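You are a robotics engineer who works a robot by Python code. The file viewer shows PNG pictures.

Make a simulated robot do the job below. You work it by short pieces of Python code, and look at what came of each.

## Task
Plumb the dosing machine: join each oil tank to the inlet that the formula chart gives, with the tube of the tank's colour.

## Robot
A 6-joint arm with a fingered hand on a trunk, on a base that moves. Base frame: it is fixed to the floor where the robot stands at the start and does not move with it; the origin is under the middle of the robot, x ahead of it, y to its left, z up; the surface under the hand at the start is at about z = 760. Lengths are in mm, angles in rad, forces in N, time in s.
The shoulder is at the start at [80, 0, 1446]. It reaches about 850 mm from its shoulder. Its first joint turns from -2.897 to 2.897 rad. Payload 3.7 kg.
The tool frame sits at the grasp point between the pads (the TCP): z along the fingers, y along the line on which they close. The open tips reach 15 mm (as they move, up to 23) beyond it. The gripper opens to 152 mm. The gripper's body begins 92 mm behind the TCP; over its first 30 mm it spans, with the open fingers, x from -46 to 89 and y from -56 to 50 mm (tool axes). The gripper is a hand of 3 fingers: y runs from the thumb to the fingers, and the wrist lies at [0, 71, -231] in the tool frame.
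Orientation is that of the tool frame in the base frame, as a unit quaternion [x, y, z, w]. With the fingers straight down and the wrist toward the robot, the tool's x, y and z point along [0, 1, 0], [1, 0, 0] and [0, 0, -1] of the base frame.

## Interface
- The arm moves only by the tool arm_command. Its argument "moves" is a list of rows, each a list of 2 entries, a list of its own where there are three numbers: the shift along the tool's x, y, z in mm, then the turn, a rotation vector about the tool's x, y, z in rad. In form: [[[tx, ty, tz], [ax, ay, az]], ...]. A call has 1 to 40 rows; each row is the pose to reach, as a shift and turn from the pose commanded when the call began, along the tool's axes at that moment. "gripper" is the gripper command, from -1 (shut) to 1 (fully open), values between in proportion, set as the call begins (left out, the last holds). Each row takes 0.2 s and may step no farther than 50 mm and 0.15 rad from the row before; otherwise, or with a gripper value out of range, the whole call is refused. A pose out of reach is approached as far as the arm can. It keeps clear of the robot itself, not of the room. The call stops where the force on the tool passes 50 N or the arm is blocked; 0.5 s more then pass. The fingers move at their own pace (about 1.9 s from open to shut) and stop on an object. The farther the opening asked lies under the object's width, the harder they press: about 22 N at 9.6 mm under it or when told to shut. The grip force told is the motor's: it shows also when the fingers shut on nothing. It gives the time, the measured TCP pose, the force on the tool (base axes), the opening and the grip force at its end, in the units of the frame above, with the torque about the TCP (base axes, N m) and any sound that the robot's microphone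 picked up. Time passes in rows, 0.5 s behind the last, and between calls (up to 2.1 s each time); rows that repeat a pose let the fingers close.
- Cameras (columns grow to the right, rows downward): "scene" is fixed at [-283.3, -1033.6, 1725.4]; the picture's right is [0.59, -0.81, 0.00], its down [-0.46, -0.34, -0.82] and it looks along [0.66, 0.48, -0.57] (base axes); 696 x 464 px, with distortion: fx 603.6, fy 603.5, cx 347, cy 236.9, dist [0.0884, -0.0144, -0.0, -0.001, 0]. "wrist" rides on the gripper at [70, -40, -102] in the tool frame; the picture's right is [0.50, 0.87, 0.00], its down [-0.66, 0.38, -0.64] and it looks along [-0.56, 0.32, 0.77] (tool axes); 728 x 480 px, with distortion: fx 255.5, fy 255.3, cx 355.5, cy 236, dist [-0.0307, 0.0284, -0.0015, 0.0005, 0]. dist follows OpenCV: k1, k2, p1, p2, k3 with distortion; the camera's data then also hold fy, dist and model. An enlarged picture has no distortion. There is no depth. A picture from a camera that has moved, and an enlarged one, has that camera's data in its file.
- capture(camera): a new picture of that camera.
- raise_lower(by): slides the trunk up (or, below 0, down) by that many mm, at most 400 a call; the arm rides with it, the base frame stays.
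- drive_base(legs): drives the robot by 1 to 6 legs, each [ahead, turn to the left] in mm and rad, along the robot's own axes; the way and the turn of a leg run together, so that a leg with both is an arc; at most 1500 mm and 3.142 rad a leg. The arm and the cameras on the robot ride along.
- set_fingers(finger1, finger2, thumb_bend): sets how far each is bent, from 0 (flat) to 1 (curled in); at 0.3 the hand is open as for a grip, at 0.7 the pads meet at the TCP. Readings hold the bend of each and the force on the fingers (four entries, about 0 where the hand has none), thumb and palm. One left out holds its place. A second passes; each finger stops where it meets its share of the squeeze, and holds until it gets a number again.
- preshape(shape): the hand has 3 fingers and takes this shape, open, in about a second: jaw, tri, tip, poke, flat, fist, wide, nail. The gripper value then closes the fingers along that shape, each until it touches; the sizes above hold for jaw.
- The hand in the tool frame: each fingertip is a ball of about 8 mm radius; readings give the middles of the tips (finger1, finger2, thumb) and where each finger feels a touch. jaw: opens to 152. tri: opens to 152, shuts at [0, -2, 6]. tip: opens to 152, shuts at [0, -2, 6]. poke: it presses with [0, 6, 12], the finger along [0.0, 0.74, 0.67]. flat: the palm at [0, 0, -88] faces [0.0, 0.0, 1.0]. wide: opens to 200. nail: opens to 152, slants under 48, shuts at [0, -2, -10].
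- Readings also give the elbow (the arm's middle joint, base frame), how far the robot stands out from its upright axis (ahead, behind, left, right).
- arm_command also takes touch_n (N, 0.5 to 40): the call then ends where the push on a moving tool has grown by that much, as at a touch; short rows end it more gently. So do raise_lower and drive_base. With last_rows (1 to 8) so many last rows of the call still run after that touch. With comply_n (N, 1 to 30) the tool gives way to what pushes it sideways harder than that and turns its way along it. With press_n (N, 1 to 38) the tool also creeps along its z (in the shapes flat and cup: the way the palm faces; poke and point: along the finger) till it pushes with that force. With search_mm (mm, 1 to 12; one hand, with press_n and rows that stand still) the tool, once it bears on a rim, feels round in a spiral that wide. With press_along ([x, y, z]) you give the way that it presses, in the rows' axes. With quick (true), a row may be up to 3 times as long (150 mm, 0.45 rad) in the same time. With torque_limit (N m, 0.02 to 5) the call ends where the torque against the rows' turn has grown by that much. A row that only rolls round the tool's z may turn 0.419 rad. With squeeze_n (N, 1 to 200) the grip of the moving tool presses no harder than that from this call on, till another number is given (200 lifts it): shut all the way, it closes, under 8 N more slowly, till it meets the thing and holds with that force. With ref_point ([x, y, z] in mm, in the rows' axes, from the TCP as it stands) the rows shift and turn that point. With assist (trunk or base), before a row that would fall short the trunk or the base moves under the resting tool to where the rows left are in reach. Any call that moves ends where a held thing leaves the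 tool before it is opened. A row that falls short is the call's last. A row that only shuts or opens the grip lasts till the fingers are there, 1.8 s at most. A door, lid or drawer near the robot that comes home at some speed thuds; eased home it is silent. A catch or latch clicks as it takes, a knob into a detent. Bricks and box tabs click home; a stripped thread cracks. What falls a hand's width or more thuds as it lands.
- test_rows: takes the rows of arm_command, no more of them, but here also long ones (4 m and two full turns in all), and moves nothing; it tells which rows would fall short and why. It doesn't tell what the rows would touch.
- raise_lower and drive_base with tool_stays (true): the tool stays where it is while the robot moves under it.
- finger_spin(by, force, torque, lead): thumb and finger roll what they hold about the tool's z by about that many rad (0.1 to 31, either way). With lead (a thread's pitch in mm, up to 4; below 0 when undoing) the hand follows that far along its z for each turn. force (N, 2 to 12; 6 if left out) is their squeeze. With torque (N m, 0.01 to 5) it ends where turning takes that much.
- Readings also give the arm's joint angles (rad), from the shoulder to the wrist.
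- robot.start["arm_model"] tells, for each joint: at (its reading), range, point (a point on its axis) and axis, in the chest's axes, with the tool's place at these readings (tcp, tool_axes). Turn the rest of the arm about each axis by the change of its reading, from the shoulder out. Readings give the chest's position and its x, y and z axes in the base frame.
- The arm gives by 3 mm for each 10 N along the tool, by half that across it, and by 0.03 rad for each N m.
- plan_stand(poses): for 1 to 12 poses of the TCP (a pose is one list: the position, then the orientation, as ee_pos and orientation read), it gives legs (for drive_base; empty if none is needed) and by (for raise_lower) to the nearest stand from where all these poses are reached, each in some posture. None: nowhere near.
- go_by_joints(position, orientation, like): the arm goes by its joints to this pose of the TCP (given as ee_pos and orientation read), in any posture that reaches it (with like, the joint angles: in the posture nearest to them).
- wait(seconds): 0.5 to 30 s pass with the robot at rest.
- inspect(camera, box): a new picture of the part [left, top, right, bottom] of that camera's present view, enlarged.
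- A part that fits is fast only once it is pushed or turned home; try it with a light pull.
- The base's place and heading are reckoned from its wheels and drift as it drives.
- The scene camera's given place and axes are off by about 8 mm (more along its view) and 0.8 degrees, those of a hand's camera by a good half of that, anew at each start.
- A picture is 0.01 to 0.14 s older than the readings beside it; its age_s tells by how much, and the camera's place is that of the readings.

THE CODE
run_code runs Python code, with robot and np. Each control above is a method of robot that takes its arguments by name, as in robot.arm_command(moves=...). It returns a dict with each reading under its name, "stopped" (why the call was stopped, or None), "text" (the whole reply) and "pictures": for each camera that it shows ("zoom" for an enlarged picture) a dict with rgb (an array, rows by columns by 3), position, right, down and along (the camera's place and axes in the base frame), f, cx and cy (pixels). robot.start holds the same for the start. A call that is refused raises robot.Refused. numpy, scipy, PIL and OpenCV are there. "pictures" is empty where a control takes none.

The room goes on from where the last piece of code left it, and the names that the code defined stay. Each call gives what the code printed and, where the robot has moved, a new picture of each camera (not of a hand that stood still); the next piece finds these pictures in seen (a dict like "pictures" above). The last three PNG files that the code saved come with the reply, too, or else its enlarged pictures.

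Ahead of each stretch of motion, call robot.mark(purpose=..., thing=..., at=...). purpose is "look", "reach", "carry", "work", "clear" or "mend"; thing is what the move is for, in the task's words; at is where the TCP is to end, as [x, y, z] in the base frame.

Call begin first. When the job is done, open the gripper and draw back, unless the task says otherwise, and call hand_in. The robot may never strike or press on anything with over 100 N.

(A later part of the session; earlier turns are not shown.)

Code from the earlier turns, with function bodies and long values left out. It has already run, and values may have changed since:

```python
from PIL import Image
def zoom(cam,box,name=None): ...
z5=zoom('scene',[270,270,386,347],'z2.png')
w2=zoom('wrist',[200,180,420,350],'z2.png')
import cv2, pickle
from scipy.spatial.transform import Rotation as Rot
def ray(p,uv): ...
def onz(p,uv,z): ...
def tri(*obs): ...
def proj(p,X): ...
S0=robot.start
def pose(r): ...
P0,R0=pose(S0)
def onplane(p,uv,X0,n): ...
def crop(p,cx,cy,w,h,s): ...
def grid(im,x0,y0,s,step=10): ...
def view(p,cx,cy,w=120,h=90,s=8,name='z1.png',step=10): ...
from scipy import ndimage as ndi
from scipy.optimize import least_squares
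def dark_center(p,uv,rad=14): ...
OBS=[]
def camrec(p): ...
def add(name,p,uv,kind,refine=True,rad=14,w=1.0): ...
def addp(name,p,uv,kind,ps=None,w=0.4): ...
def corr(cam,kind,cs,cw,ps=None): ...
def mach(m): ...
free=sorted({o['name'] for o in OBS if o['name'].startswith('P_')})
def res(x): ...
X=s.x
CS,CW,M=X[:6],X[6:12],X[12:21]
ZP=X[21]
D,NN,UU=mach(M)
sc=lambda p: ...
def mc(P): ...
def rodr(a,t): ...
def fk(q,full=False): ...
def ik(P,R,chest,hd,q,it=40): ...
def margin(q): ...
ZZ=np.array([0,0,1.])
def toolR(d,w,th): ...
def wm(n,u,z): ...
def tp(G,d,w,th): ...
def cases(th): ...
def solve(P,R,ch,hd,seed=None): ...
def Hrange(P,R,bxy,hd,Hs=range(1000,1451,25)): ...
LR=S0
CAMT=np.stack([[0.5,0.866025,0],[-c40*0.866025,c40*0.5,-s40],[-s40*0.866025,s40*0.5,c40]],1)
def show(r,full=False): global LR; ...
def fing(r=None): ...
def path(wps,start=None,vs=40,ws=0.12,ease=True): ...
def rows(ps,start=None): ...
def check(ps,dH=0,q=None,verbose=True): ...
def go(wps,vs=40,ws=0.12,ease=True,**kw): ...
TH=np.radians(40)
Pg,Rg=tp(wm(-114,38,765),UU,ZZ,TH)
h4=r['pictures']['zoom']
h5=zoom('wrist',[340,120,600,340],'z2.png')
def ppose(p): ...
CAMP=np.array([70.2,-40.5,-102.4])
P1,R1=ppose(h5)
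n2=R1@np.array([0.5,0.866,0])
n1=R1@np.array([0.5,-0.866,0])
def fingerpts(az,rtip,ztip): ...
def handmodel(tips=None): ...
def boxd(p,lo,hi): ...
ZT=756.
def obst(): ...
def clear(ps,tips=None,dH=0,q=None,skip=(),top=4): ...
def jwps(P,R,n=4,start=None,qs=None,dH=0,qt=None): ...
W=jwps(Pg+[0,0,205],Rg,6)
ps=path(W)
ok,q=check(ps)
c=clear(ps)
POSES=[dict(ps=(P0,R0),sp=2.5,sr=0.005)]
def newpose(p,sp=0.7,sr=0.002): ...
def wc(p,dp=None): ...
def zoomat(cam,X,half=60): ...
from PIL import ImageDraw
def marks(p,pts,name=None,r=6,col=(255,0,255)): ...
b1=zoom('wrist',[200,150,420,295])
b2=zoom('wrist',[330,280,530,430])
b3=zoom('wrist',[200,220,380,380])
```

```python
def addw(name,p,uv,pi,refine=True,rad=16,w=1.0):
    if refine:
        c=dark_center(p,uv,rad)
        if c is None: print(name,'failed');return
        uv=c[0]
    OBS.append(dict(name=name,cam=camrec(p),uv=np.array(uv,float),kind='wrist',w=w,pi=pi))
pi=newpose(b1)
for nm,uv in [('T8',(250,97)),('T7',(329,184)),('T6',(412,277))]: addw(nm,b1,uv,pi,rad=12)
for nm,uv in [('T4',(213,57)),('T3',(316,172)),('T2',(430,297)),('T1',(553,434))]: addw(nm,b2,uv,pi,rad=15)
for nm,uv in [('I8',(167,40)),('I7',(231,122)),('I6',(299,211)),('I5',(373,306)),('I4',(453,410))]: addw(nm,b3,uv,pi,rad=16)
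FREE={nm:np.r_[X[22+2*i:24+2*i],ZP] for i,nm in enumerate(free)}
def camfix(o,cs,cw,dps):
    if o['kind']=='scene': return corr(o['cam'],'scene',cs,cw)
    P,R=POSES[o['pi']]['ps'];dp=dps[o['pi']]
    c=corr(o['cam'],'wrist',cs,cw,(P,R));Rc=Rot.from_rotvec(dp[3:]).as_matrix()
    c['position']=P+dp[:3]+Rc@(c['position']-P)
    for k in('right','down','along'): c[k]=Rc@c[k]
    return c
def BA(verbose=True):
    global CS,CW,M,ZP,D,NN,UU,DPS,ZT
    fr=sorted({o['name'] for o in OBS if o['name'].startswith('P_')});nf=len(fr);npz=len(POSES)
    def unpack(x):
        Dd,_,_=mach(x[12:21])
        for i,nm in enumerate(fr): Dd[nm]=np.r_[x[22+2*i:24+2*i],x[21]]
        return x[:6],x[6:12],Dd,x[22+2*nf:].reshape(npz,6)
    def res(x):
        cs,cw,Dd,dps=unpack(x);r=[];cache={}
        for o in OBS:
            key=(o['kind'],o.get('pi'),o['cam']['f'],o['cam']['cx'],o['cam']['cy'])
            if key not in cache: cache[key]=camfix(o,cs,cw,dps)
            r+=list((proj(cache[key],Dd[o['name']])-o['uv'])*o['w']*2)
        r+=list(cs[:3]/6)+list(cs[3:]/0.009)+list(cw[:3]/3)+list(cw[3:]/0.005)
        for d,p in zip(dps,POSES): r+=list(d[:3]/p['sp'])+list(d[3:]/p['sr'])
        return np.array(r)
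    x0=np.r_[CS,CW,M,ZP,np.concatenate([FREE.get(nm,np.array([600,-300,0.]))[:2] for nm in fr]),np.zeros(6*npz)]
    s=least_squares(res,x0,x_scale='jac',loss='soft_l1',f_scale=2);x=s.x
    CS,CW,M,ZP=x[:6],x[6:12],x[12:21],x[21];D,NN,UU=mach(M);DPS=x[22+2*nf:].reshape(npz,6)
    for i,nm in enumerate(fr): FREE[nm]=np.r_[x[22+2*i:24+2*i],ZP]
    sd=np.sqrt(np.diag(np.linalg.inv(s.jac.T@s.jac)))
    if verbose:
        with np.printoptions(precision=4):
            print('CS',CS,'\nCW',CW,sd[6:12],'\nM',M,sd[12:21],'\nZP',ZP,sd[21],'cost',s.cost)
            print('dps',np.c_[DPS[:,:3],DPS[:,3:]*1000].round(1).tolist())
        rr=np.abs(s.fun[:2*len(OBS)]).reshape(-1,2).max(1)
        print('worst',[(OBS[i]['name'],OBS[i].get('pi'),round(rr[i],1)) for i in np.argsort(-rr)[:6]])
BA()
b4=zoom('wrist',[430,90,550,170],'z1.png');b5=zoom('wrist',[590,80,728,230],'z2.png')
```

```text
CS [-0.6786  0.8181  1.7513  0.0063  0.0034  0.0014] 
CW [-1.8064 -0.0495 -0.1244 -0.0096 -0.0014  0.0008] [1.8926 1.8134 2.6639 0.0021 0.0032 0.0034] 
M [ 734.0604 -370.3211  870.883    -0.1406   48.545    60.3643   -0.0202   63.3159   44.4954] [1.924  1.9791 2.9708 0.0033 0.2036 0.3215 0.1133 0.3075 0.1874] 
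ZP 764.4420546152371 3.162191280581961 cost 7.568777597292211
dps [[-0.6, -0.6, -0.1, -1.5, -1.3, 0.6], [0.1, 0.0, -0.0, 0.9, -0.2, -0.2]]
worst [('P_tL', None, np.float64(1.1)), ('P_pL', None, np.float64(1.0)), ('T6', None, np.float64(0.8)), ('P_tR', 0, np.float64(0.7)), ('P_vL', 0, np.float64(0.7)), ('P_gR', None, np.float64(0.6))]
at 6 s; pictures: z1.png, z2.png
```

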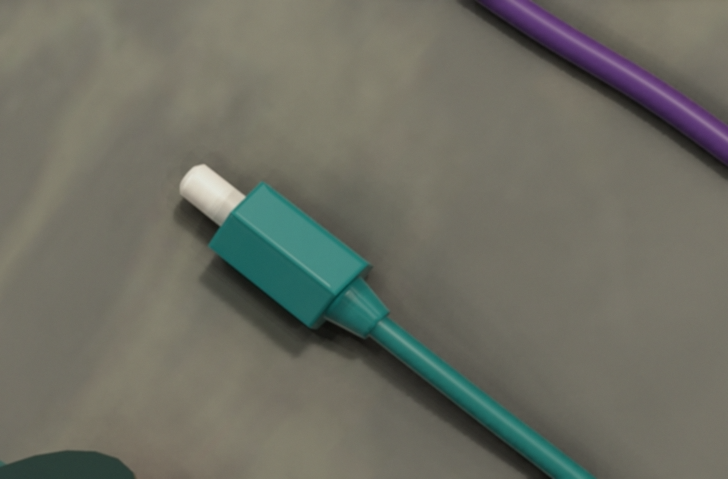

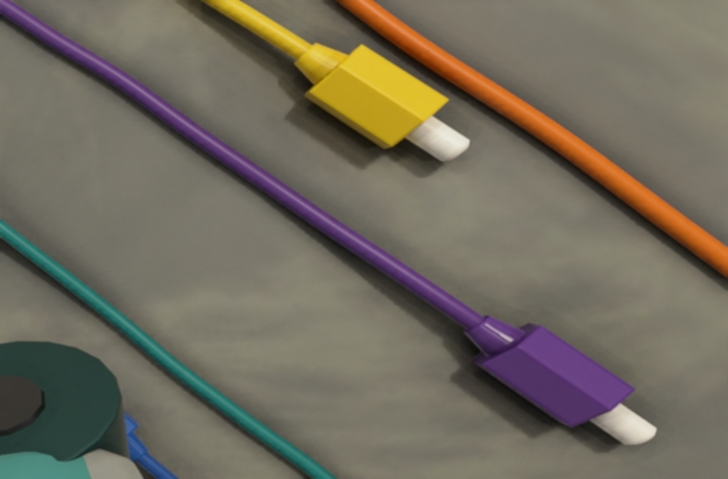

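```python
DIM=dict(AF=13.0,L=24.0,SL=12.0,SD=6.0,RL=8.0,R1=4.0,R2=2.8)
def parts(dim=None):
    d=dim or DIM
    a6=np.arange(6)*np.pi/3;a=np.arange(20)*np.pi/10
    ring=lambda r,x,aa:np.c_[np.full(len(aa),x),r*np.sin(aa),r*np.cos(aa)]
    rc=d['AF']/2/np.cos(np.pi/6)
    return dict(body=np.r_[ring(rc,0,a6),ring(rc,-d['L'],a6)],stem=np.r_[ring(d['SD']/2,0,a),ring(d['SD']/2,d['SL']-1.0,a),ring(d['SD']/2-0.8,d['SL'],a)],rel=np.r_[ring(d['R1'],-d['L'],a),ring(d['R2'],-d['L']-d['RL'],a)])
def frame(d,w):
    d=np.array(d,float);d/=np.linalg.norm(d);w=np.array(w,float);w=w-d*(w@d);w/=np.linalg.norm(w);return np.stack([d,np.cross(w,d),w],1)
def pj(c,X):
    X=X-c['position'];z=X@c['along'];return np.stack([X@c['right']/z*c['f']+c['cx'],X@c['down']/z*c['f']+c['cy']],-1)
def chroma(a):
    a=a.astype(float)+6;return a/a.sum(-1,keepdims=True)-1/3
def inpoly(hull,pts,m=0):
    return np.array([cv2.pointPolygonTest(hull.astype(np.float32),(float(u),float(v)),True)>m for u,v in pts],bool)
def outline(c,S,Rp,dim=None,occ=()):
    pr=parts(dim);W={k:S+v@Rp.T for k,v in pr.items()};U={k:pj(c,v) for k,v in W.items()}
    Hh={k:cv2.convexHull(v.astype(np.float32),returnPoints=False).ravel() for k,v in U.items()}
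    cam=Rp.T@(c['position']-S);front=cam[0]>0;rear=cam[0]<-(dim or DIM)['L'];out=[]
    ppm=c['f']/((S-c['position'])@c['along'])
    for k in('body','stem'):
        h=Hh[k];cen=U[k][h].mean(0)
        for i,j in zip(h,np.roll(h,-1)):
            e=U[k][j]-U[k][i];L=np.linalg.norm(e)
            if L<1e-6: continue
            n=np.array([e[1],-e[0]])/L
            if n@(U[k][i]-cen)<0:n=-n
            m=max(1,int(L/ppm/1.2))
            if L/ppm<0.25: continue
            for s in (np.arange(m)+0.5)/m:
                uv=U[k][i]+e*s
                if k=='body':
                    if inpoly(U['rel'][Hh['rel']],[uv+n*ppm*0.5],-0.7*ppm)[0]: continue
                    if front and inpoly(U['stem'][Hh['stem']],[uv],-0.5*ppm)[0]: continue
                else:
                    if not front and inpoly(U['body'][Hh['body']],[uv],-0.5*ppm)[0]: continue
                Xw=W[k][i]+(W[k][j]-W[k][i])*s;dv=Xw-c['position'];dl=np.linalg.norm(dv);dv=dv/dl;hid=False
                for cc,rad in occ:
                    t=(cc-c['position'])@dv
                    if t<dl+3 and np.linalg.norm(cc-c['position']-t*dv)<rad: hid=True;break
                if not hid: out.append((k,i,j,s,uv,n,min(1,L/ppm/1.2)))
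    return out,U,Hh,ppm
def likeness(p,c,S,Rp,ref=None):
    im=cv2.GaussianBlur(p['rgb'],(0,0),0.8);ch=chroma(im)
    if ref is None:
        uv=pj(c,S+np.array([[-x,0,0] for x in(3,6,9,12,15,18,21)])@Rp.T).round().astype(int)
        uv=np.clip(uv,0,[im.shape[1]-1,im.shape[0]-1]);ref=np.median(ch[uv[:,1],uv[:,0]],0)
    g=np.array([0.018,0.006,-0.024]);ref=ref-g;ch=ch-g;nr=np.linalg.norm(ref)
    a=ch@ref/nr;b=np.linalg.norm(ch-a[...,None]*ref/nr,axis=-1)
    body=np.clip((a-1.5*b)/nr*1.5,0,1)
    stem=np.clip(im.min(2)/200.,0,1.2)*np.clip(1-(np.linalg.norm(ch,axis=-1)-0.035)/0.05,0,1)*1.6
    return dict(body=body,stem=stem)
def fitplug(views,S,Rp,sp=(5,5,5),sr=(0.3,0.2,0.2),ref=None,ranges=(3.5,2.5,1.5,1.0,0.7,0.6),fitdim=False,occ=(),pframe=np.eye(3),name='z1.png',shift=None):
    # views: list of (pic, corrected cam). shift: per-view image-offset prior in mm (None: fixed)
    S0_,R0_=np.array(S,float),Rp.copy();nv=len(views);x=np.zeros(10+2*nv);shift=shift or [1e-3]*nv
    LK=[likeness(p,c,S0_,R0_,ref) for p,c in views]
    def st(x):
        d=dict(DIM)
        for k,v in zip(('AF','L','SL','SD'),x[6:10]): d[k]+=v
        cs=[]
        for vi,(p,c) in enumerate(views):
            c=dict(c);c['position']=c['position']+c['right']*x[10+2*vi]+c['down']*x[11+2*vi];cs.append(c)
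        return S0_+pframe@x[:3],R0_@Rot.from_rotvec(x[3:6]).as_matrix(),d,cs
    for rg in ranges:
        S,Rp,d,cs=st(x);E=[]
        for vi,(p,_) in enumerate(views):
            c=cs[vi];out,U,Hh,ppm=outline(c,S,Rp,d,occ);Hi,Wi=p['rgb'].shape[:2]
            hw=max(2,int(0.55*ppm*2));n=int(max(rg*ppm,2)*2);t=np.arange(-n-hw,n+hw+1)*0.5;ker=np.r_[np.ones(hw),0,-np.ones(hw)]/hw
            for k,i,j,s,uv,nn,wt in out:
                if not(3<uv[0]<Wi-4 and 3<uv[1]<Hi-4): continue
                q=uv+t[:,None]*nn;pr=ndi.map_coordinates(LK[vi][k],[q[:,1],q[:,0]],order=1,mode='nearest')
                g=np.correlate(pr,ker,'valid');tt=t[hw:-hw];a=np.argmax(g*(1-0.25*(tt/tt[-1])**2))
                if g[a]<0.15 or a in(0,len(g)-1): continue
                E.append((vi,k,i,j,s,uv+tt[a]*nn,nn,ppm,wt*min(1,g[a]*2)*(1 if ppm>4 else 0.6)))
        def rs(x):
            S,Rp,d,cs=st(x);pr=parts(d);U=[{k:pj(c,S+v@Rp.T) for k,v in pr.items()} for c in cs]
            r=[]
            for vi,k,i,j,s,uv,nn,ppm,wt in E:
                e=((U[vi][k][i]*(1-s)+U[vi][k][j]*s)-uv)@nn/ppm;sg=max(0.12,rg*0.25)
                r.append(wt*np.sign(e)*np.sqrt(np.log1p((e/sg)**2))*sg/0.2)
            return np.r_[r,x[:3]/np.array(sp),x[3:6]/np.array(sr),x[6:10]/(1.0 if fitdim else 1e-3),x[10:]/np.repeat(shift,2)]
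        so=least_squares(rs,x,x_scale='jac',max_nfev=12);x=so.x
    S,Rp,d,cs=st(x);ims=[]
    for vi,(p,_) in enumerate(views):
        out,U,Hh,ppm=outline(cs[vi],S,Rp,d,occ);cen=pj(cs[vi],S-8*Rp[:,0]);hw=int(30*ppm);k=460/(2*hw)
        A=np.array([[k,0,230-k*cen[0]],[0,k,230-k*cen[1]]]);im=cv2.warpAffine(p['rgb'],A,(460,460),flags=cv2.INTER_CUBIC)
        for kk in U: cv2.polylines(im,[((U[kk][Hh[kk]]@A[:,:2].T+A[:,2])*16).astype(np.int32)],True,(255,0,255),1,cv2.LINE_AA,4)
        for e in E:
            if e[0]==vi: cv2.circle(im,tuple((A[:,:2]@e[5]+A[:,2]).round().astype(int).tolist()),1,(0,255,0),-1)
        ims.append(im)
    if name: Image.fromarray(np.concatenate(ims,1)).save(name)
    info=dict(n=len(E),rms=round(float(np.sqrt(np.mean(so.fun[:len(E)]**2))*0.2),3),dim={k:round(v,2) for k,v in d.items()} if fitdim else None,shift=x[10:].round(2).tolist(),rot=np.degrees(x[3:6]).round(1).tolist(),img=np.concatenate(ims,1))
    return S,Rp,info
def pi_(i): return {k:v for k,v in i.items() if k!='img' and v is not None}
T=onz(wc(b4),(192,177),ZP)
S_,R_,inf=fitplug([(b4,wc(b4)),(z5,sc(z5))],T-12*UU,frame(UU,ZZ),fitdim=True,name='z1.png');print(S_,R_[:,0],pi_(inf))
T=onz(wc(b5),(641,436),ZP)
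S_,R_,inf=fitplug([(b5,wc(b5)),(z5,sc(z5)),(w2,wc(w2))],T+12*UU,frame(-UU,ZZ),fitdim=True,name='z2.png',shift=[1e-3,1e-3,3]);print(S_,R_[:,0],pi_(inf))
```

```text
[ 557.93 -416.68  764.38] [-0.15 -0.99  0.02] {'n': 165, 'rms': 0.064, 'dim': {'AF': np.float64(13.1), 'L': np.float64(24.37), 'SL': np.float64(11.78), 'SD': np.float64(6.18), 'RL': 8.0, 'R1': 4.0, 'R2': 2.8}, 'shift': [0.0, -0.0, 0.0, -0.0], 'rot': [-5.3, -1.0, -0.7]}
[ 535.36 -226.46  764.47] [ 0.14  0.99 -0.  ] {'n': 243, 'rms': 0.055, 'dim': {'AF': np.float64(12.86), 'L': np.float64(24.0), 'SL': np.float64(11.91), 'SD': np.float64(6.27), 'RL': 8.0, 'R1': 4.0, 'R2': 2.8}, 'shift': [0.0, 0.0, 0.0, 0.0, -1.06, 0.67], 'rot': [-3.1, 0.2, 0.2]}
at 6 s; pictures: z1.png, z2.png
```

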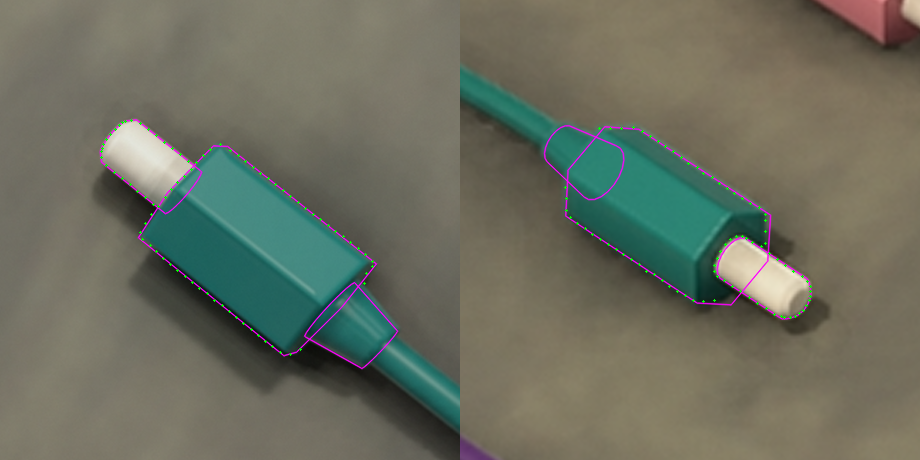

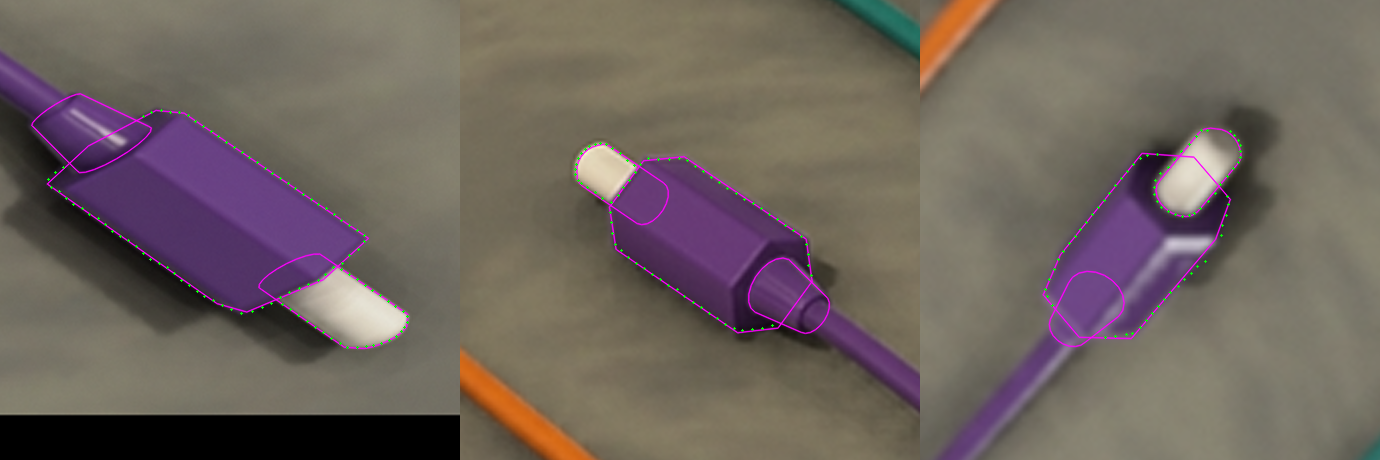

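```python
DIM.update(AF=13.0,L=24.1,SL=11.9,SD=6.2)
T=onz(sc(z5),(567,215),ZP)
Sp,Rp,inf=fitplug([(z5,sc(z5))],T-12*UU,frame(UU,ZZ),sp=(5,5,0.05),sr=(0.1,0.01,0.2),name=None);print(Sp,Rp[:,0],pi_(inf))
Pg,Rg=tp(Sp-15*Rp[:,0]+[0,0,2],Rp[:,0],ZZ,TH);print(Pg,LR['ee_pos'])
P,R=pose(LR);clear([(P-[0,0,175],R)],dH=-175)
robot.mark(purpose='reach',thing='pink tube, right plug',at=Pg.tolist())
show(robot.raise_lower(by=-175));fing()
```

```text
[ 613.68 -406.81  764.44] [-0.15 -0.99 -0.  ] {'n': 86, 'rms': 0.087, 'shift': [0.0, 0.0], 'rot': [5.5, 0.2, -0.5]}
[ 615.5  -394.68  776.33] [615.9, -390.0, 980.9]
  clear [('f16', 'bench', np.float64(30.5), 0), ('f26', 'bench', np.float64(30.6), 0), ('f15', 'bench', np.float64(31.2), 0), ('f25', 'bench', np.float64(31.3), 0)]
t 9.1 stop None pos [617.3, -390.2, 807.5] F [0.0, 0.1, 0.5] T [0.03, 0.03, 0.02] H 1270.6 q [0.414, 0.592, 0.0, 0.845, -1.429, -1.281, -1.478]
  bend [0.63, 0.63, 0.45] ff [0.0, 0.0, 0.1, 0.0, 0.0, 0.0] tips [[18.7, 11.4, 5.7], [-19.0, 11.0, 5.6], [-0.3, -56.6, 6.0]] w 54.9 gf 0.0
at 9 s; pictures: scene, wrist
```

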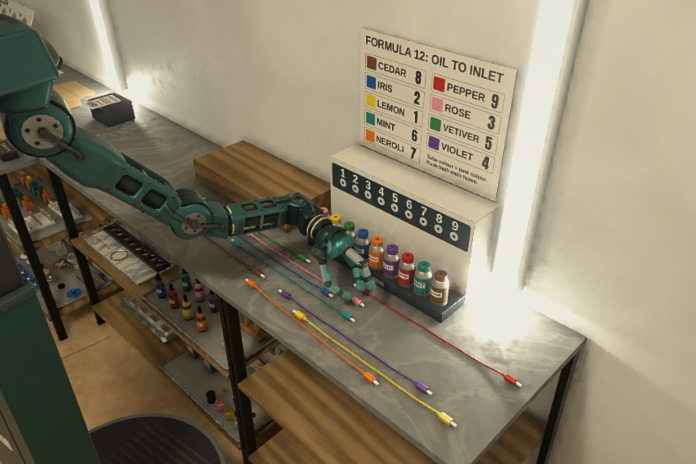

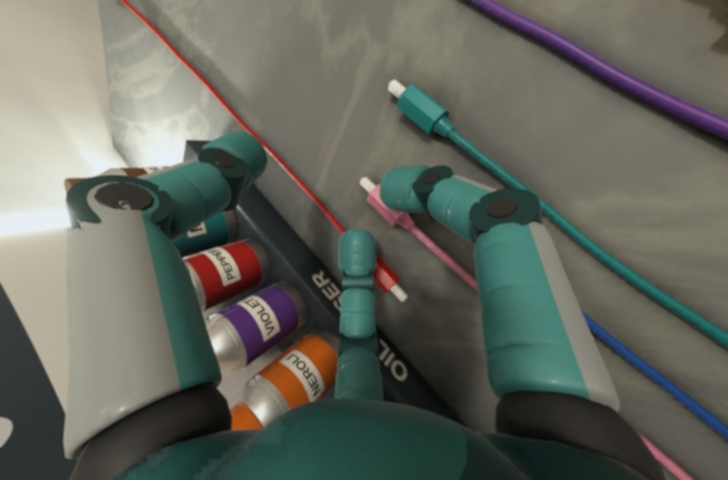

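```python
def occ_hand(ps,tips=None,extra=2.5):
    P,R=ps;out=[]
    for az,t in zip((np.pi/6,5*np.pi/6,-np.pi/2),tips or LR['fingertips']):
        F=fingerpts(az,np.hypot(t[0],t[1]),t[2])
        for (a,_),(b,_) in zip(F[:-1],F[1:]): out+=[(P+R@a,12.5),(P+R@(a+b)/2,12.5)]
        out.append((P+R@np.array(t),10.5+extra))
    return out
c1=zoomat('wrist',Sp-5*Rp[:,0]);c2=zoomat('wrist',np.array([559,-410,764.]));c3=zoomat('scene',Sp+[0,0,20],58)
pi2=newpose(c1)
def plugobs(name,views,kinds,S,Rp,occ=(),nm=None):
    S,Rp,inf=fitplug(views,S,Rp,sp=(.5,.5,.05),sr=(.2,.01,.2),shift=[4]*len(views),occ=occ,name=nm);print(name,pi_(inf))
    for (p,c),k,sh in zip(views,kinds,np.reshape(inf['shift'],(-1,2))):
        c=dict(c);c['position']=c['position']+c['right']*sh[0]+c['down']*sh[1]
        ppm=c['f']/((S-c['position'])@c['along'])
        OBS.append(dict(name=name,cam=camrec(p),uv=pj(c,S-4*Rp[:,0]),kind='scene' if k is None else 'wrist',pi=k,w=min(1,4/ppm)))
    FREE[name]=S-4*Rp[:,0]
    return S,Rp
oc=occ_hand(ppose(c1))
plugobs('P_tealR',[(c2,wc(c2)),(b4,wc(b4)),(z5,sc(z5))],[pi2,1,None],np.array([557.93,-416.68,764.4]),frame([-.15,-.99,0],ZZ),nm='z1.png')
plugobs('P_violetL',[(b5,wc(b5)),(z5,sc(z5)),(w2,wc(w2))],[1,None,0],np.array([535.36,-226.46,764.4]),frame([.14,.99,0],ZZ))
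BA()
Sp,Rp,inf=fitplug([(c1,wc(c1)),(z5,sc(z5))],Sp,Rp,sr=(.2,.02,.2),occ=oc[:0]+[o for o in oc],ref=chroma(np.array([205,105,130])),name='z2.png');print(Sp,Rp[:,0],pi_(inf))
Pc,Rc=ppose(c1)
marks(c3,{str(i):pj(sc(c3),Pc+Rc@np.array(t)) for i,t in enumerate(LR['fingertips'])},'z3.png');print(Pc,LR['ee_pos'])
```

```text
P_tealR {'n': 243, 'rms': 0.069, 'shift': [0.89, -0.98, 0.1, -0.16, 0.26, 0.22], 'rot': [-4.9, -0.4, 0.0]}
P_violetL {'n': 246, 'rms': 0.058, 'shift': [0.06, 0.03, 0.06, 0.14, -1.03, 0.63], 'rot': [-2.2, 0.0, 0.3]}
CS [-0.1322  0.7838  0.8274  0.0067  0.0028  0.0016] 
CW [-1.5689  0.2432 -0.4361 -0.0096 -0.0017  0.0018] [1.8233 1.7611 2.5873 0.002  0.0028 0.0031] 
M [ 734.3505 -370.242   871.3005   -0.141    48.5342   60.2957   -0.0213   63.3315   44.4911] [1.8678 1.9703 2.9043 0.0033 0.194  0.3023 0.0909 0.2921 0.1791] 
ZP 764.7618242367021 3.060548627384611 cost 8.382295641112526
dps [[-0.4, -0.7, 0.1, -1.0, -1.3, 1.5], [0.4, -0.2, 0.1, 0.7, -0.5, -0.2], [-0.3, 0.2, -0.1, 0.1, 0.1, -0.2]]
worst [('P_tL', None, np.float64(1.0)), ('T6', None, np.float64(0.9)), ('P_pL', None, np.float64(0.9)), ('P_tR', 0, np.float64(0.7)), ('T6', 1, np.float64(0.6)), ('P_vL', 0, np.float64(0.6))]
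[ 614.63 -406.7   764.63] [-0.09 -1.   -0.01] {'n': 109, 'rms': 0.08, 'shift': [0.0, -0.0, 0.0, -0.0], 'rot': [2.4, 0.6, 3.1]}
[ 618.01 -390.1   807.51] [617.3, -390.2, 807.5]
at 9 s; pictures: z1.png, z2.png, z3.png
```

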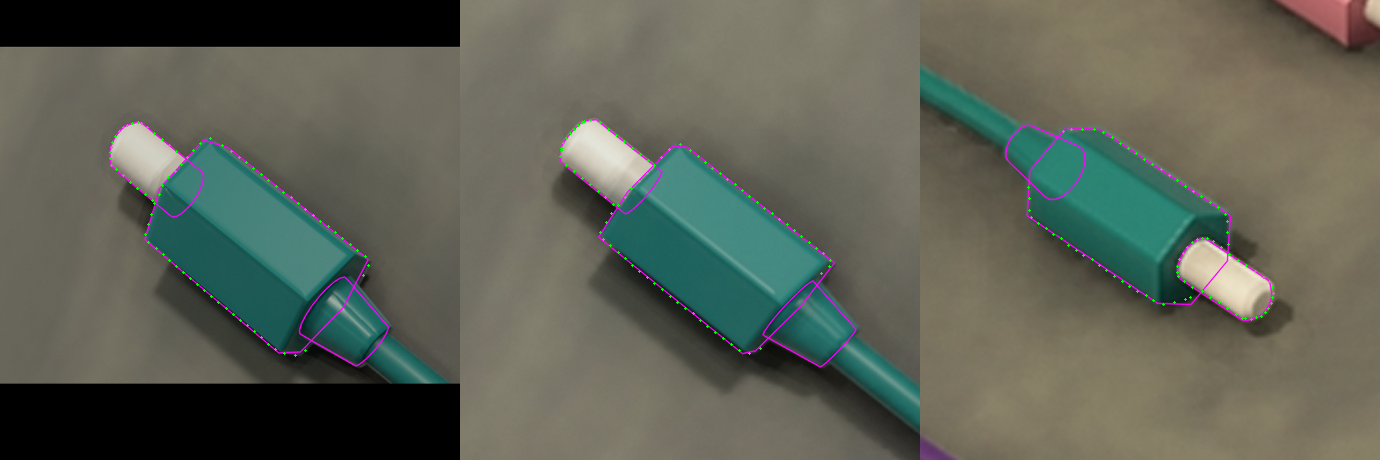

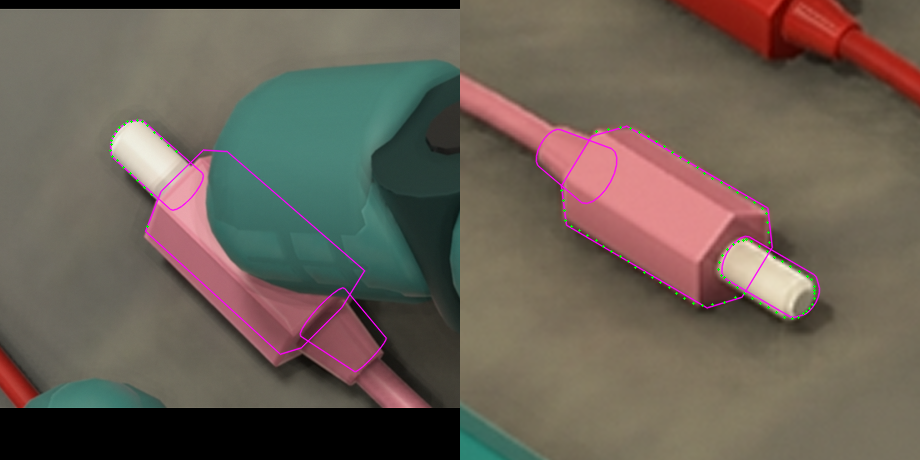

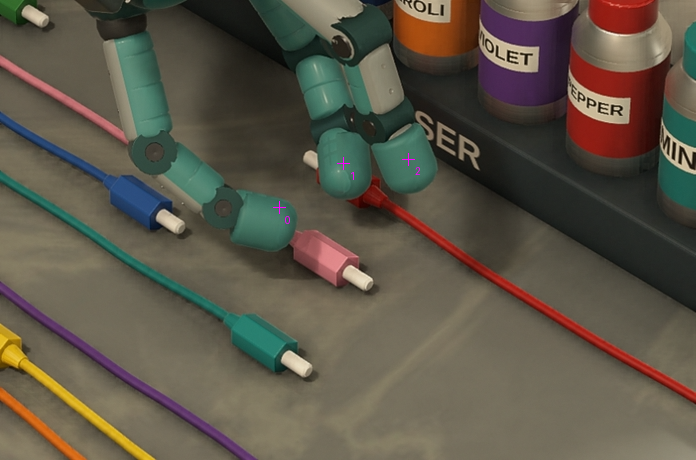

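```python
Sp,Rp,inf=fitplug([(c1,wc(c1)),(z5,sc(z5))],Sp,frame([-.15,-.99,0],ZZ),sp=(3,3,.3),sr=(.2,.02,.1),occ=oc,ref=chroma(np.array([205,105,130])),name=None,shift=[0.3,1.0]);print(Sp,Rp[:,0],pi_(inf))
dp=Rp[:,0]*[1,1,0]
Pg,Rg=tp(Sp-15*dp+[0,0,3.3],dp,ZZ,TH);print(Pg)
ps=path([(Pg+[0,0,14],Rg)],vs=12,ease=False)+[(Pg+[0,0,z],Rg) for z in (9,6,4,2,0,-2,-4,-6)]
check(ps)
show(robot.arm_command(moves=rows(ps),touch_n=3),True)
```

```text
[ 614.93 -406.7   764.64] [-0.13 -0.99 -0.  ] {'n': 109, 'rms': 0.048, 'shift': [0.06, -0.03, 0.63, -0.34], 'rot': [1.5, 0.3, 1.1]}
[ 616.55 -394.52  777.78]
rows 10 ok True margin 0.49 maxstep 0.06 min|j6| 1.24 elbow z 1010 end [ 0.42  0.68  0.    0.53 -1.5  -1.24 -1.25]
t 11.3 stop stopped in row 7: the force on the tool changed by as much as was asked; the commanded pose now lies on the row's line, as far along as the tool got pos [616.4, -395.3, 782.1] F [0.8, -0.9, 2.3] T [0.0, -0.06, 0.0] H 1270.7 q [0.422, 0.658, 0.0, 0.62, -1.475, -1.251, -1.319]
clock: 11.3
ee_pos: [616.4, -395.3, 782.1]
orientation: [0.064, 0.938, -0.34, -0.024]
wrist_force: [0.8, -0.9, 2.3]
torque: [0.0, -0.06, 0.0]
width: 54.6
gripper_force: 0.5
shape: fingers
bend: [0.63, 0.63, 0.45]
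finger forces: [0.1, 1.8, 0.1, 0.0, 0.1, 0.1]
fingertips: [[19.3, 11.1, 6.9], [-17.9, 10.1, 7.1], [-0.3, -56.6, 6.0]]
touch: [-, [-15.5, 13.8, 16.1], -]
joint angles: [0.422, 0.658, 0.0, 0.62, -1.475, -1.251, -1.319]
elbow: [427.9, -95.3, 1021.8]
joints allow a turn about the tool's z of: [0.175, -1.047]
trunk travel left (down, up): [-632.0, 208.0]
robot x, y, heading: [133.0, -0.1, -0.003]
stands out: [562.0, 268.0, 304.0, 454.0]
chest position: [129.5, 1.1, 1270.7]
chest axes: [[1.0, 0.0002, 0.0002], [-0.0002, 1.0, -0.0002], [-0.0002, 0.0002, 1.0]]
stopped in row 7: the force on the tool changed by as much as was asked; the commanded pose now lies on the row's line, as far along as the tool got
at 11 s; pictures: scene, wrist
```

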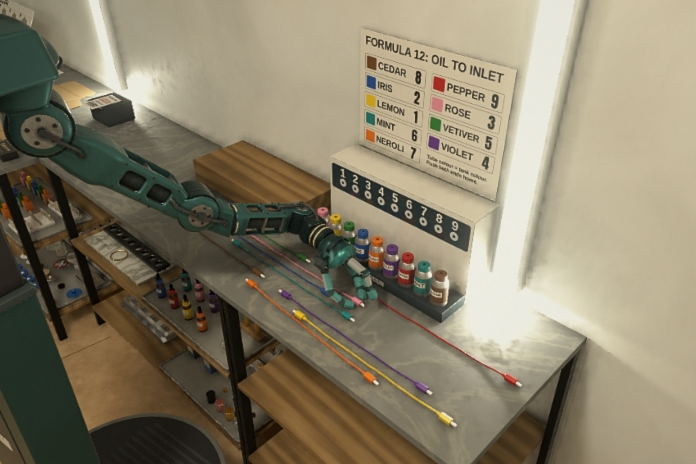

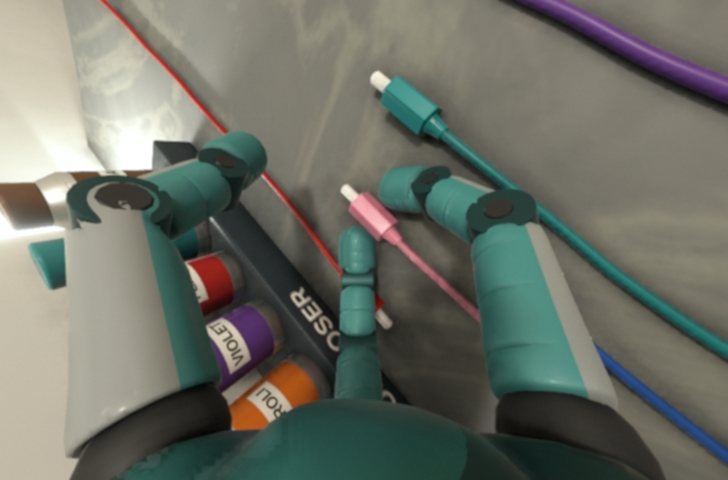

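```python
d1=zoom('wrist',[315,150,445,270],'z1.png');d2=zoomat('scene',Sp+[0,0,10],58);Image.fromarray(d2['rgb']).save('z2.png')
Pc,Rc=ppose(d1)
S2,R2,inf=fitplug([(d1,wc(d1))],Sp,Rp,sp=(5,5,5),sr=(.2,.02,.1),occ=occ_hand((Pc,Rc),extra=0),ref=chroma(np.array([205,105,130])),name='z3.png');print(S2,R2[:,0],pi_(inf))
print('in tool',Rc.T@(S2-15*R2[:,0]-Pc),Rc.T@R2[:,0],Pc)
```

```text
[ 613.09 -405.97  767.05] [-0.14 -0.99 -0.01] {'n': 61, 'rms': 0.064, 'shift': [0.0, 0.0], 'rot': [-1.7, 0.1, -0.4]}
in tool [ 2.65 11.81  8.42] [-0.   -0.76  0.64] [ 617.3  -395.14  781.17]
at 11 s; pictures: z1.png, z2.png, z3.png
```

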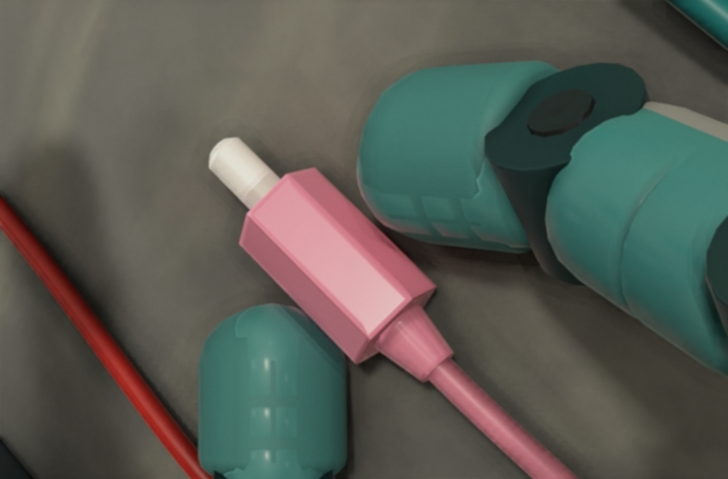

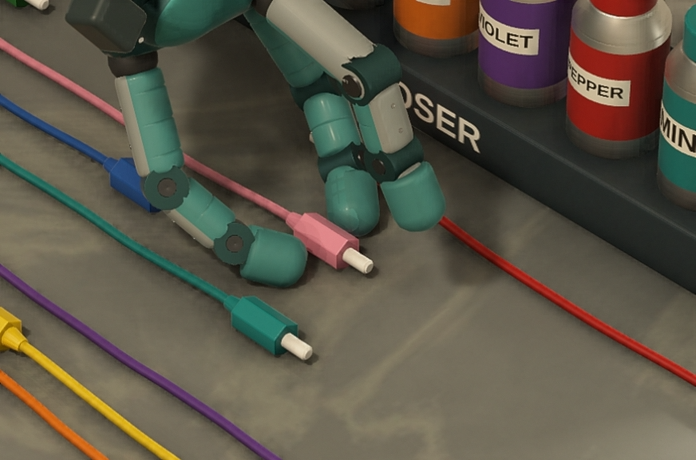

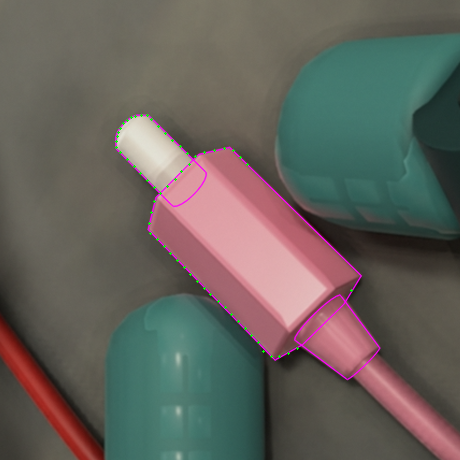

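```python
show(robot.set_fingers(finger1=0.69,finger2=0.69),True)
d1=zoom('wrist',[315,150,445,270],'z1.png');d2=zoomat('scene',Sp+[0,0,10],58);Image.fromarray(d2['rgb']).save('z2.png')
Pc,Rc=ppose(d1)
S2,R2,inf=fitplug([(d1,wc(d1))],S2,R2,sp=(5,5,5),sr=(.2,.2,.2),occ=occ_hand((Pc,Rc),extra=0),ref=chroma(np.array([205,105,130])),name='z3.png');print(S2,R2[:,0],pi_(inf))
print('in tool',Rc.T@(S2-15*R2[:,0]-Pc),Rc.T@R2[:,0],Pc)
```

```text
t 12.3 stop None pos [616.4, -394.0, 780.6] F [-1.5, 0.9, 2.4] T [-0.02, 0.0, -0.04] H 1270.7 q [0.421, 0.653, 0.0, 0.627, -1.473, -1.253, -1.325]
clock: 12.3
ee_pos: [616.4, -394.0, 780.6]
orientation: [0.064, 0.938, -0.339, -0.025]
wrist_force: [-1.5, 0.9, 2.4]
mean force: [-0.16, 0.53, 1.66]
torque: [-0.02, 0.0, -0.04]
width: 50.6
gripper_force: 1.5
shape: fingers
bend: [0.65, 0.65, 0.45]
finger forces: [1.5, 1.9, 0.0, 0.0, 0.0, 0.0]
fingertips: [[12.9, 8.7, 7.9], [-13.8, 8.0, 8.0], [-0.3, -56.6, 6.0]]
touch: [[7.8, 10.5, 12.9], [-8.7, 10.7, 13.2], -]
joint angles: [0.421, 0.653, 0.0, 0.627, -1.473, -1.253, -1.325]
elbow: [423.2, -95.0, 1020.9]
trunk travel left (down, up): [-632.0, 208.0]
robot x, y, heading: [133.0, -0.1, -0.003]
stands out: [562.0, 268.0, 304.0, 453.0]
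chest position: [129.5, 1.1, 1270.7]
chest axes: [[1.0, 0.0002, 0.0002], [-0.0002, 1.0, -0.0002], [-0.0002, 0.0002, 1.0]]
[ 611.19 -405.77  766.16] [-0.17 -0.99  0.  ] {'n': 57, 'rms': 0.094, 'shift': [-0.0, 0.0], 'rot': [0.1, -0.4, -1.7]}
in tool [ 3.28 10.45 10.19] [ 0.03 -0.77  0.64] [ 616.8  -392.96  780.66]
at 12 s; pictures: scene, wrist, z1.png, z2.png, z3.png
```

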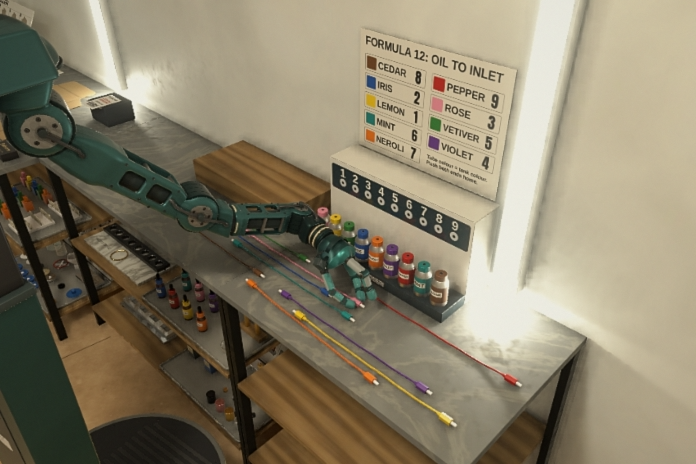

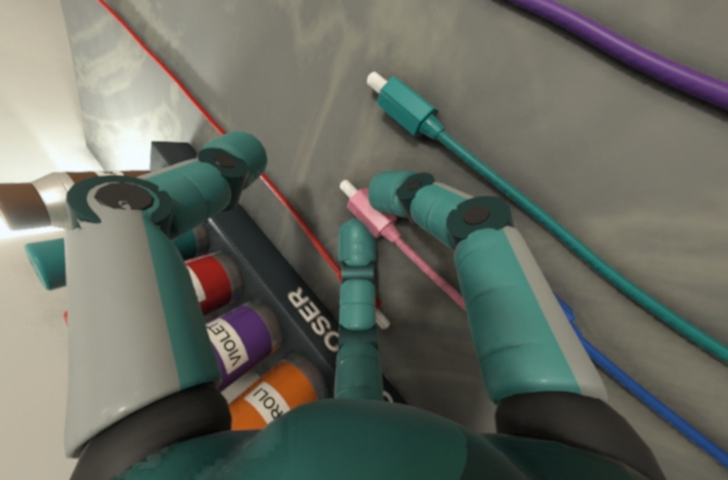

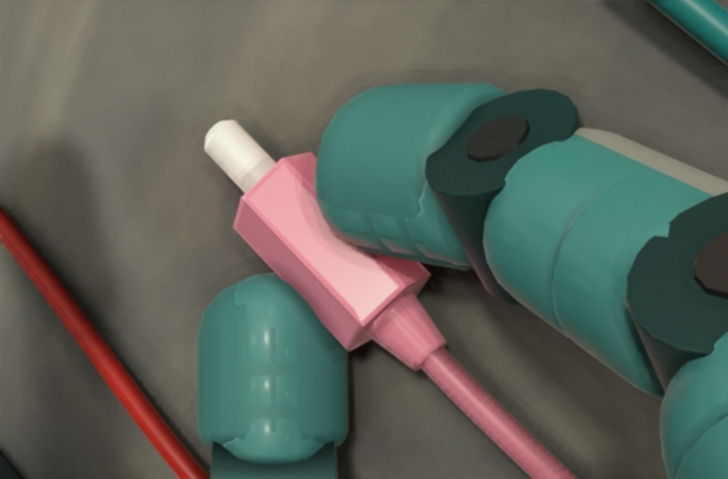

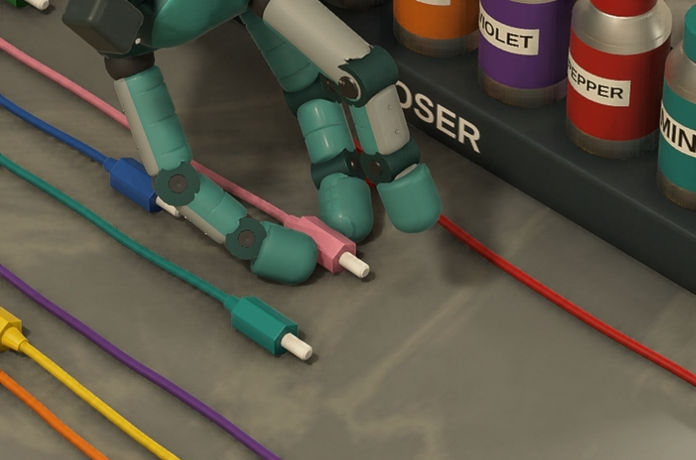

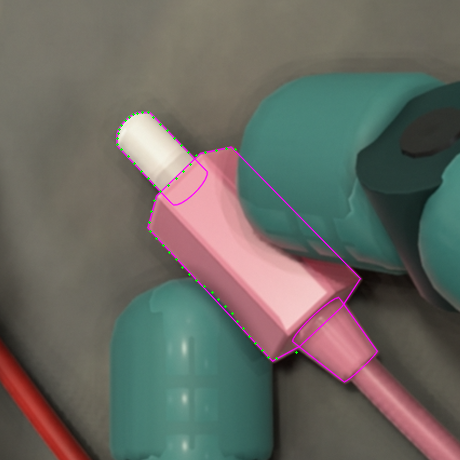

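```python
show(robot.set_fingers(finger1=0.8,finger2=0.8),True)
d1=zoom('wrist',[315,150,445,270],'z1.png');d2=zoomat('scene',Sp+[0,0,10],58);Image.fromarray(d2['rgb']).save('z2.png')
Pc,Rc=ppose(d1)
S2,R2,inf=fitplug([(d1,wc(d1))],S2,R2,sp=(5,5,5),sr=(.2,.2,.2),occ=occ_hand((Pc,Rc),extra=0),ref=chroma(np.array([205,105,130])),name='z3.png');print(S2,R2[:,0],pi_(inf))
print('in tool',Rc.T@(S2-15*R2[:,0]-Pc),Rc.T@R2[:,0],Pc)
```

```text
t 13.2 stop None pos [616.4, -394.4, 780.1] F [-0.6, 0.6, 0.3] T [0.0, 0.03, 0.02] H 1270.7 q [0.422, 0.654, 0.0, 0.623, -1.475, -1.253, -1.321]
clock: 13.2
ee_pos: [616.4, -394.4, 780.1]
orientation: [0.064, 0.938, -0.339, -0.025]
wrist_force: [-0.6, 0.6, 0.3]
mean force: [-0.09, 0.1, 0.75]
torque: [0.0, 0.03, 0.02]
width: 49.0
gripper_force: 7.2
shape: fingers
bend: [0.67, 0.67, 0.45]
finger forces: [7.2, 7.3, 0.0, 0.1, 0.1, 0.0]
fingertips: [[12.5, 7.0, 7.4], [-11.6, 7.2, 6.8], [-0.3, -56.6, 6.0]]
touch: [[7.4, 8.9, 9.3], [-7.0, 8.8, 8.8], -]
joint angles: [0.422, 0.654, 0.0, 0.623, -1.475, -1.253, -1.321]
elbow: [423.2, -95.0, 1020.9]
trunk travel left (down, up): [-632.0, 208.0]
robot x, y, heading: [133.0, -0.1, -0.003]
stands out: [562.0, 268.0, 304.0, 454.0]
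chest position: [129.8, 0.8, 1270.7]
chest axes: [[1.0, 0.0001, 0.0], [-0.0001, 1.0, 0.0001], [0.0, -0.0001, 1.0]]
[ 611.55 -406.77  766.  ] [-0.16 -0.99  0.  ] {'n': 47, 'rms': 0.063, 'shift': [0.0, 0.0], 'rot': [0.5, -0.2, 0.5]}
in tool [ 3.03  9.92 10.26] [ 0.02 -0.77  0.64] [ 616.83 -393.46  780.17]
at 13 s; pictures: scene, wrist, z1.png, z2.png, z3.png
```

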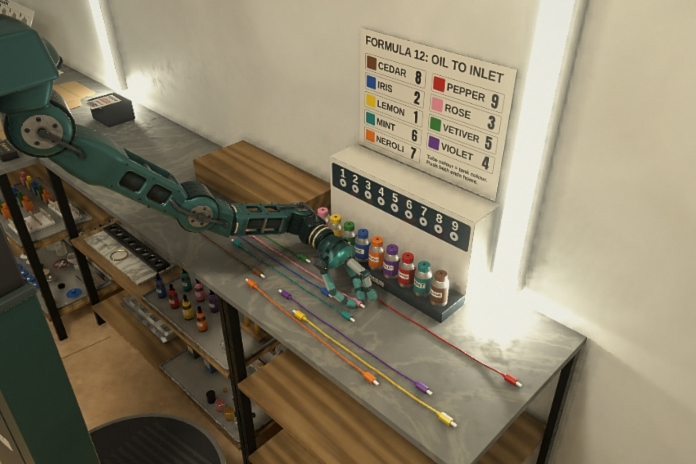

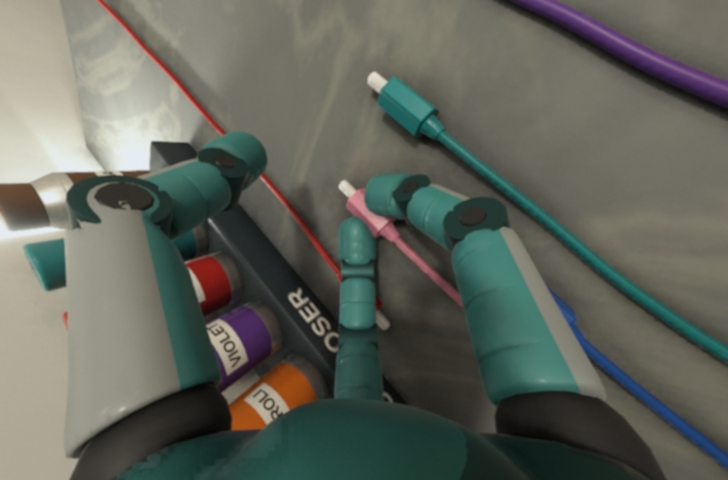

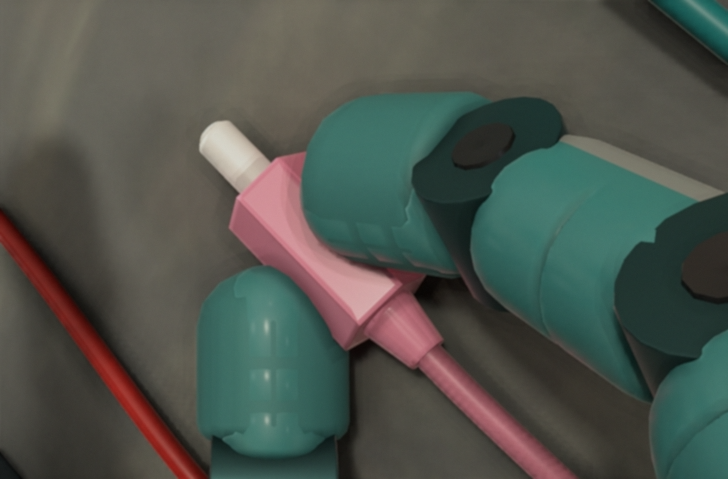

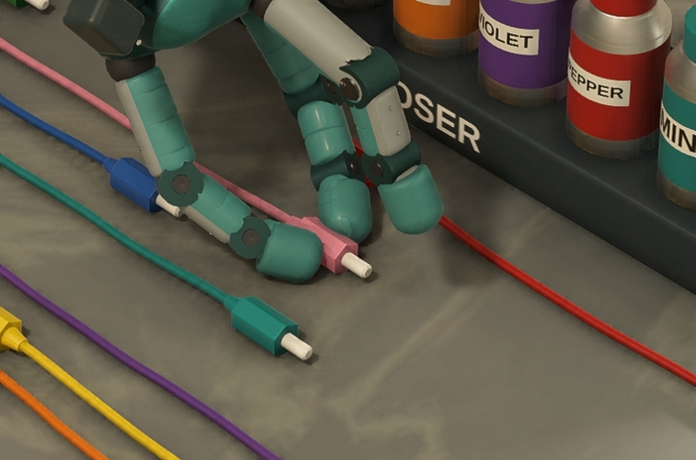

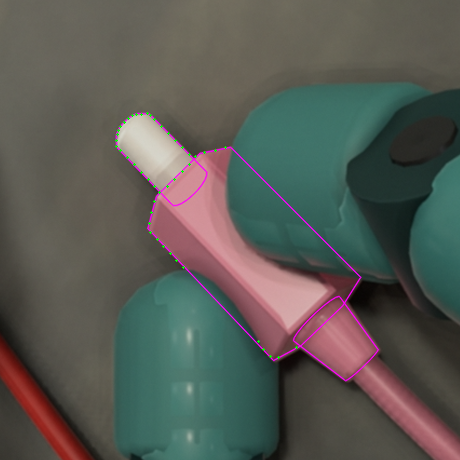

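```python
PINK=chroma(np.array([205,105,130]))
SH,RH=Rc.T@(S2-Pc),Rc.T@R2
robot.mark(purpose='carry',thing='pink tube to the rose tank',at=tp(D['T0']+[0,0,32],-ZZ,-NN,TH)[0].tolist())
show(robot.raise_lower(by=100));fing();print(LR.get('touch'))
def inhand(ref,name='z3.png',sp=(1,3,3),sr=(.2,.3,.15),box=[315,150,445,270]):
    global SH,RH,LZ
    LZ=zoom('wrist',box);Pc,Rc=ppose(LZ)
    S,Rp,inf=fitplug([(LZ,wc(LZ))],Pc+Rc@SH,Rc@RH,sp=sp,sr=sr,pframe=Rc,occ=occ_hand((Pc,Rc),extra=0.5),ref=ref,name=name)
    SH,RH=Rc.T@(S-Pc),Rc.T@Rp
    print('inhand mid',SH-15*RH[:,0],'tip',SH+12*RH[:,0],'dir',RH[:,0].round(3),'pitch %.1f yaw %.1f'%(np.degrees(np.arctan2(RH[2,0],-RH[1,0])),np.degrees(np.arcsin(RH[0,0]))),pi_(inf))
    return S,Rp
inhand(PINK)
d2=zoom('scene',[200,190,420,335],'z2.png')
```

```text
t 15.0 stop None pos [614.8, -394.2, 880.4] F [0.2, 0.6, -0.2] T [-0.04, 0.03, -0.02] H 1369.9 q [0.422, 0.651, 0.0, 0.632, -1.473, -1.251, -1.326]
  > touch: [[6.9, 8.1, 10.6], [-6.4, 9.1, 9.0], -]
  bend [0.67, 0.67, 0.45] ff [6.9, 6.9, 0.1, 0.0, 0.1, 0.0] tips [[12.5, 7.0, 7.4], [-11.6, 7.2, 6.8], [-0.3, -56.6, 6.0]] w 49.0 gf 6.7
[[6.9, 8.1, 10.6], [-6.4, 9.1, 9.0], None]
inhand mid [3.53 9.79 9.54] tip [  4.19 -11.51  26.12] dir [ 0.02 -0.79  0.61] pitch 37.9 yaw 1.4 {'n': 45, 'rms': 0.054, 'shift': [-0.0, 0.0], 'rot': [0.1, -1.6, -0.3]}
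at 15 s; pictures: scene, wrist, z3.png, z2.png
```

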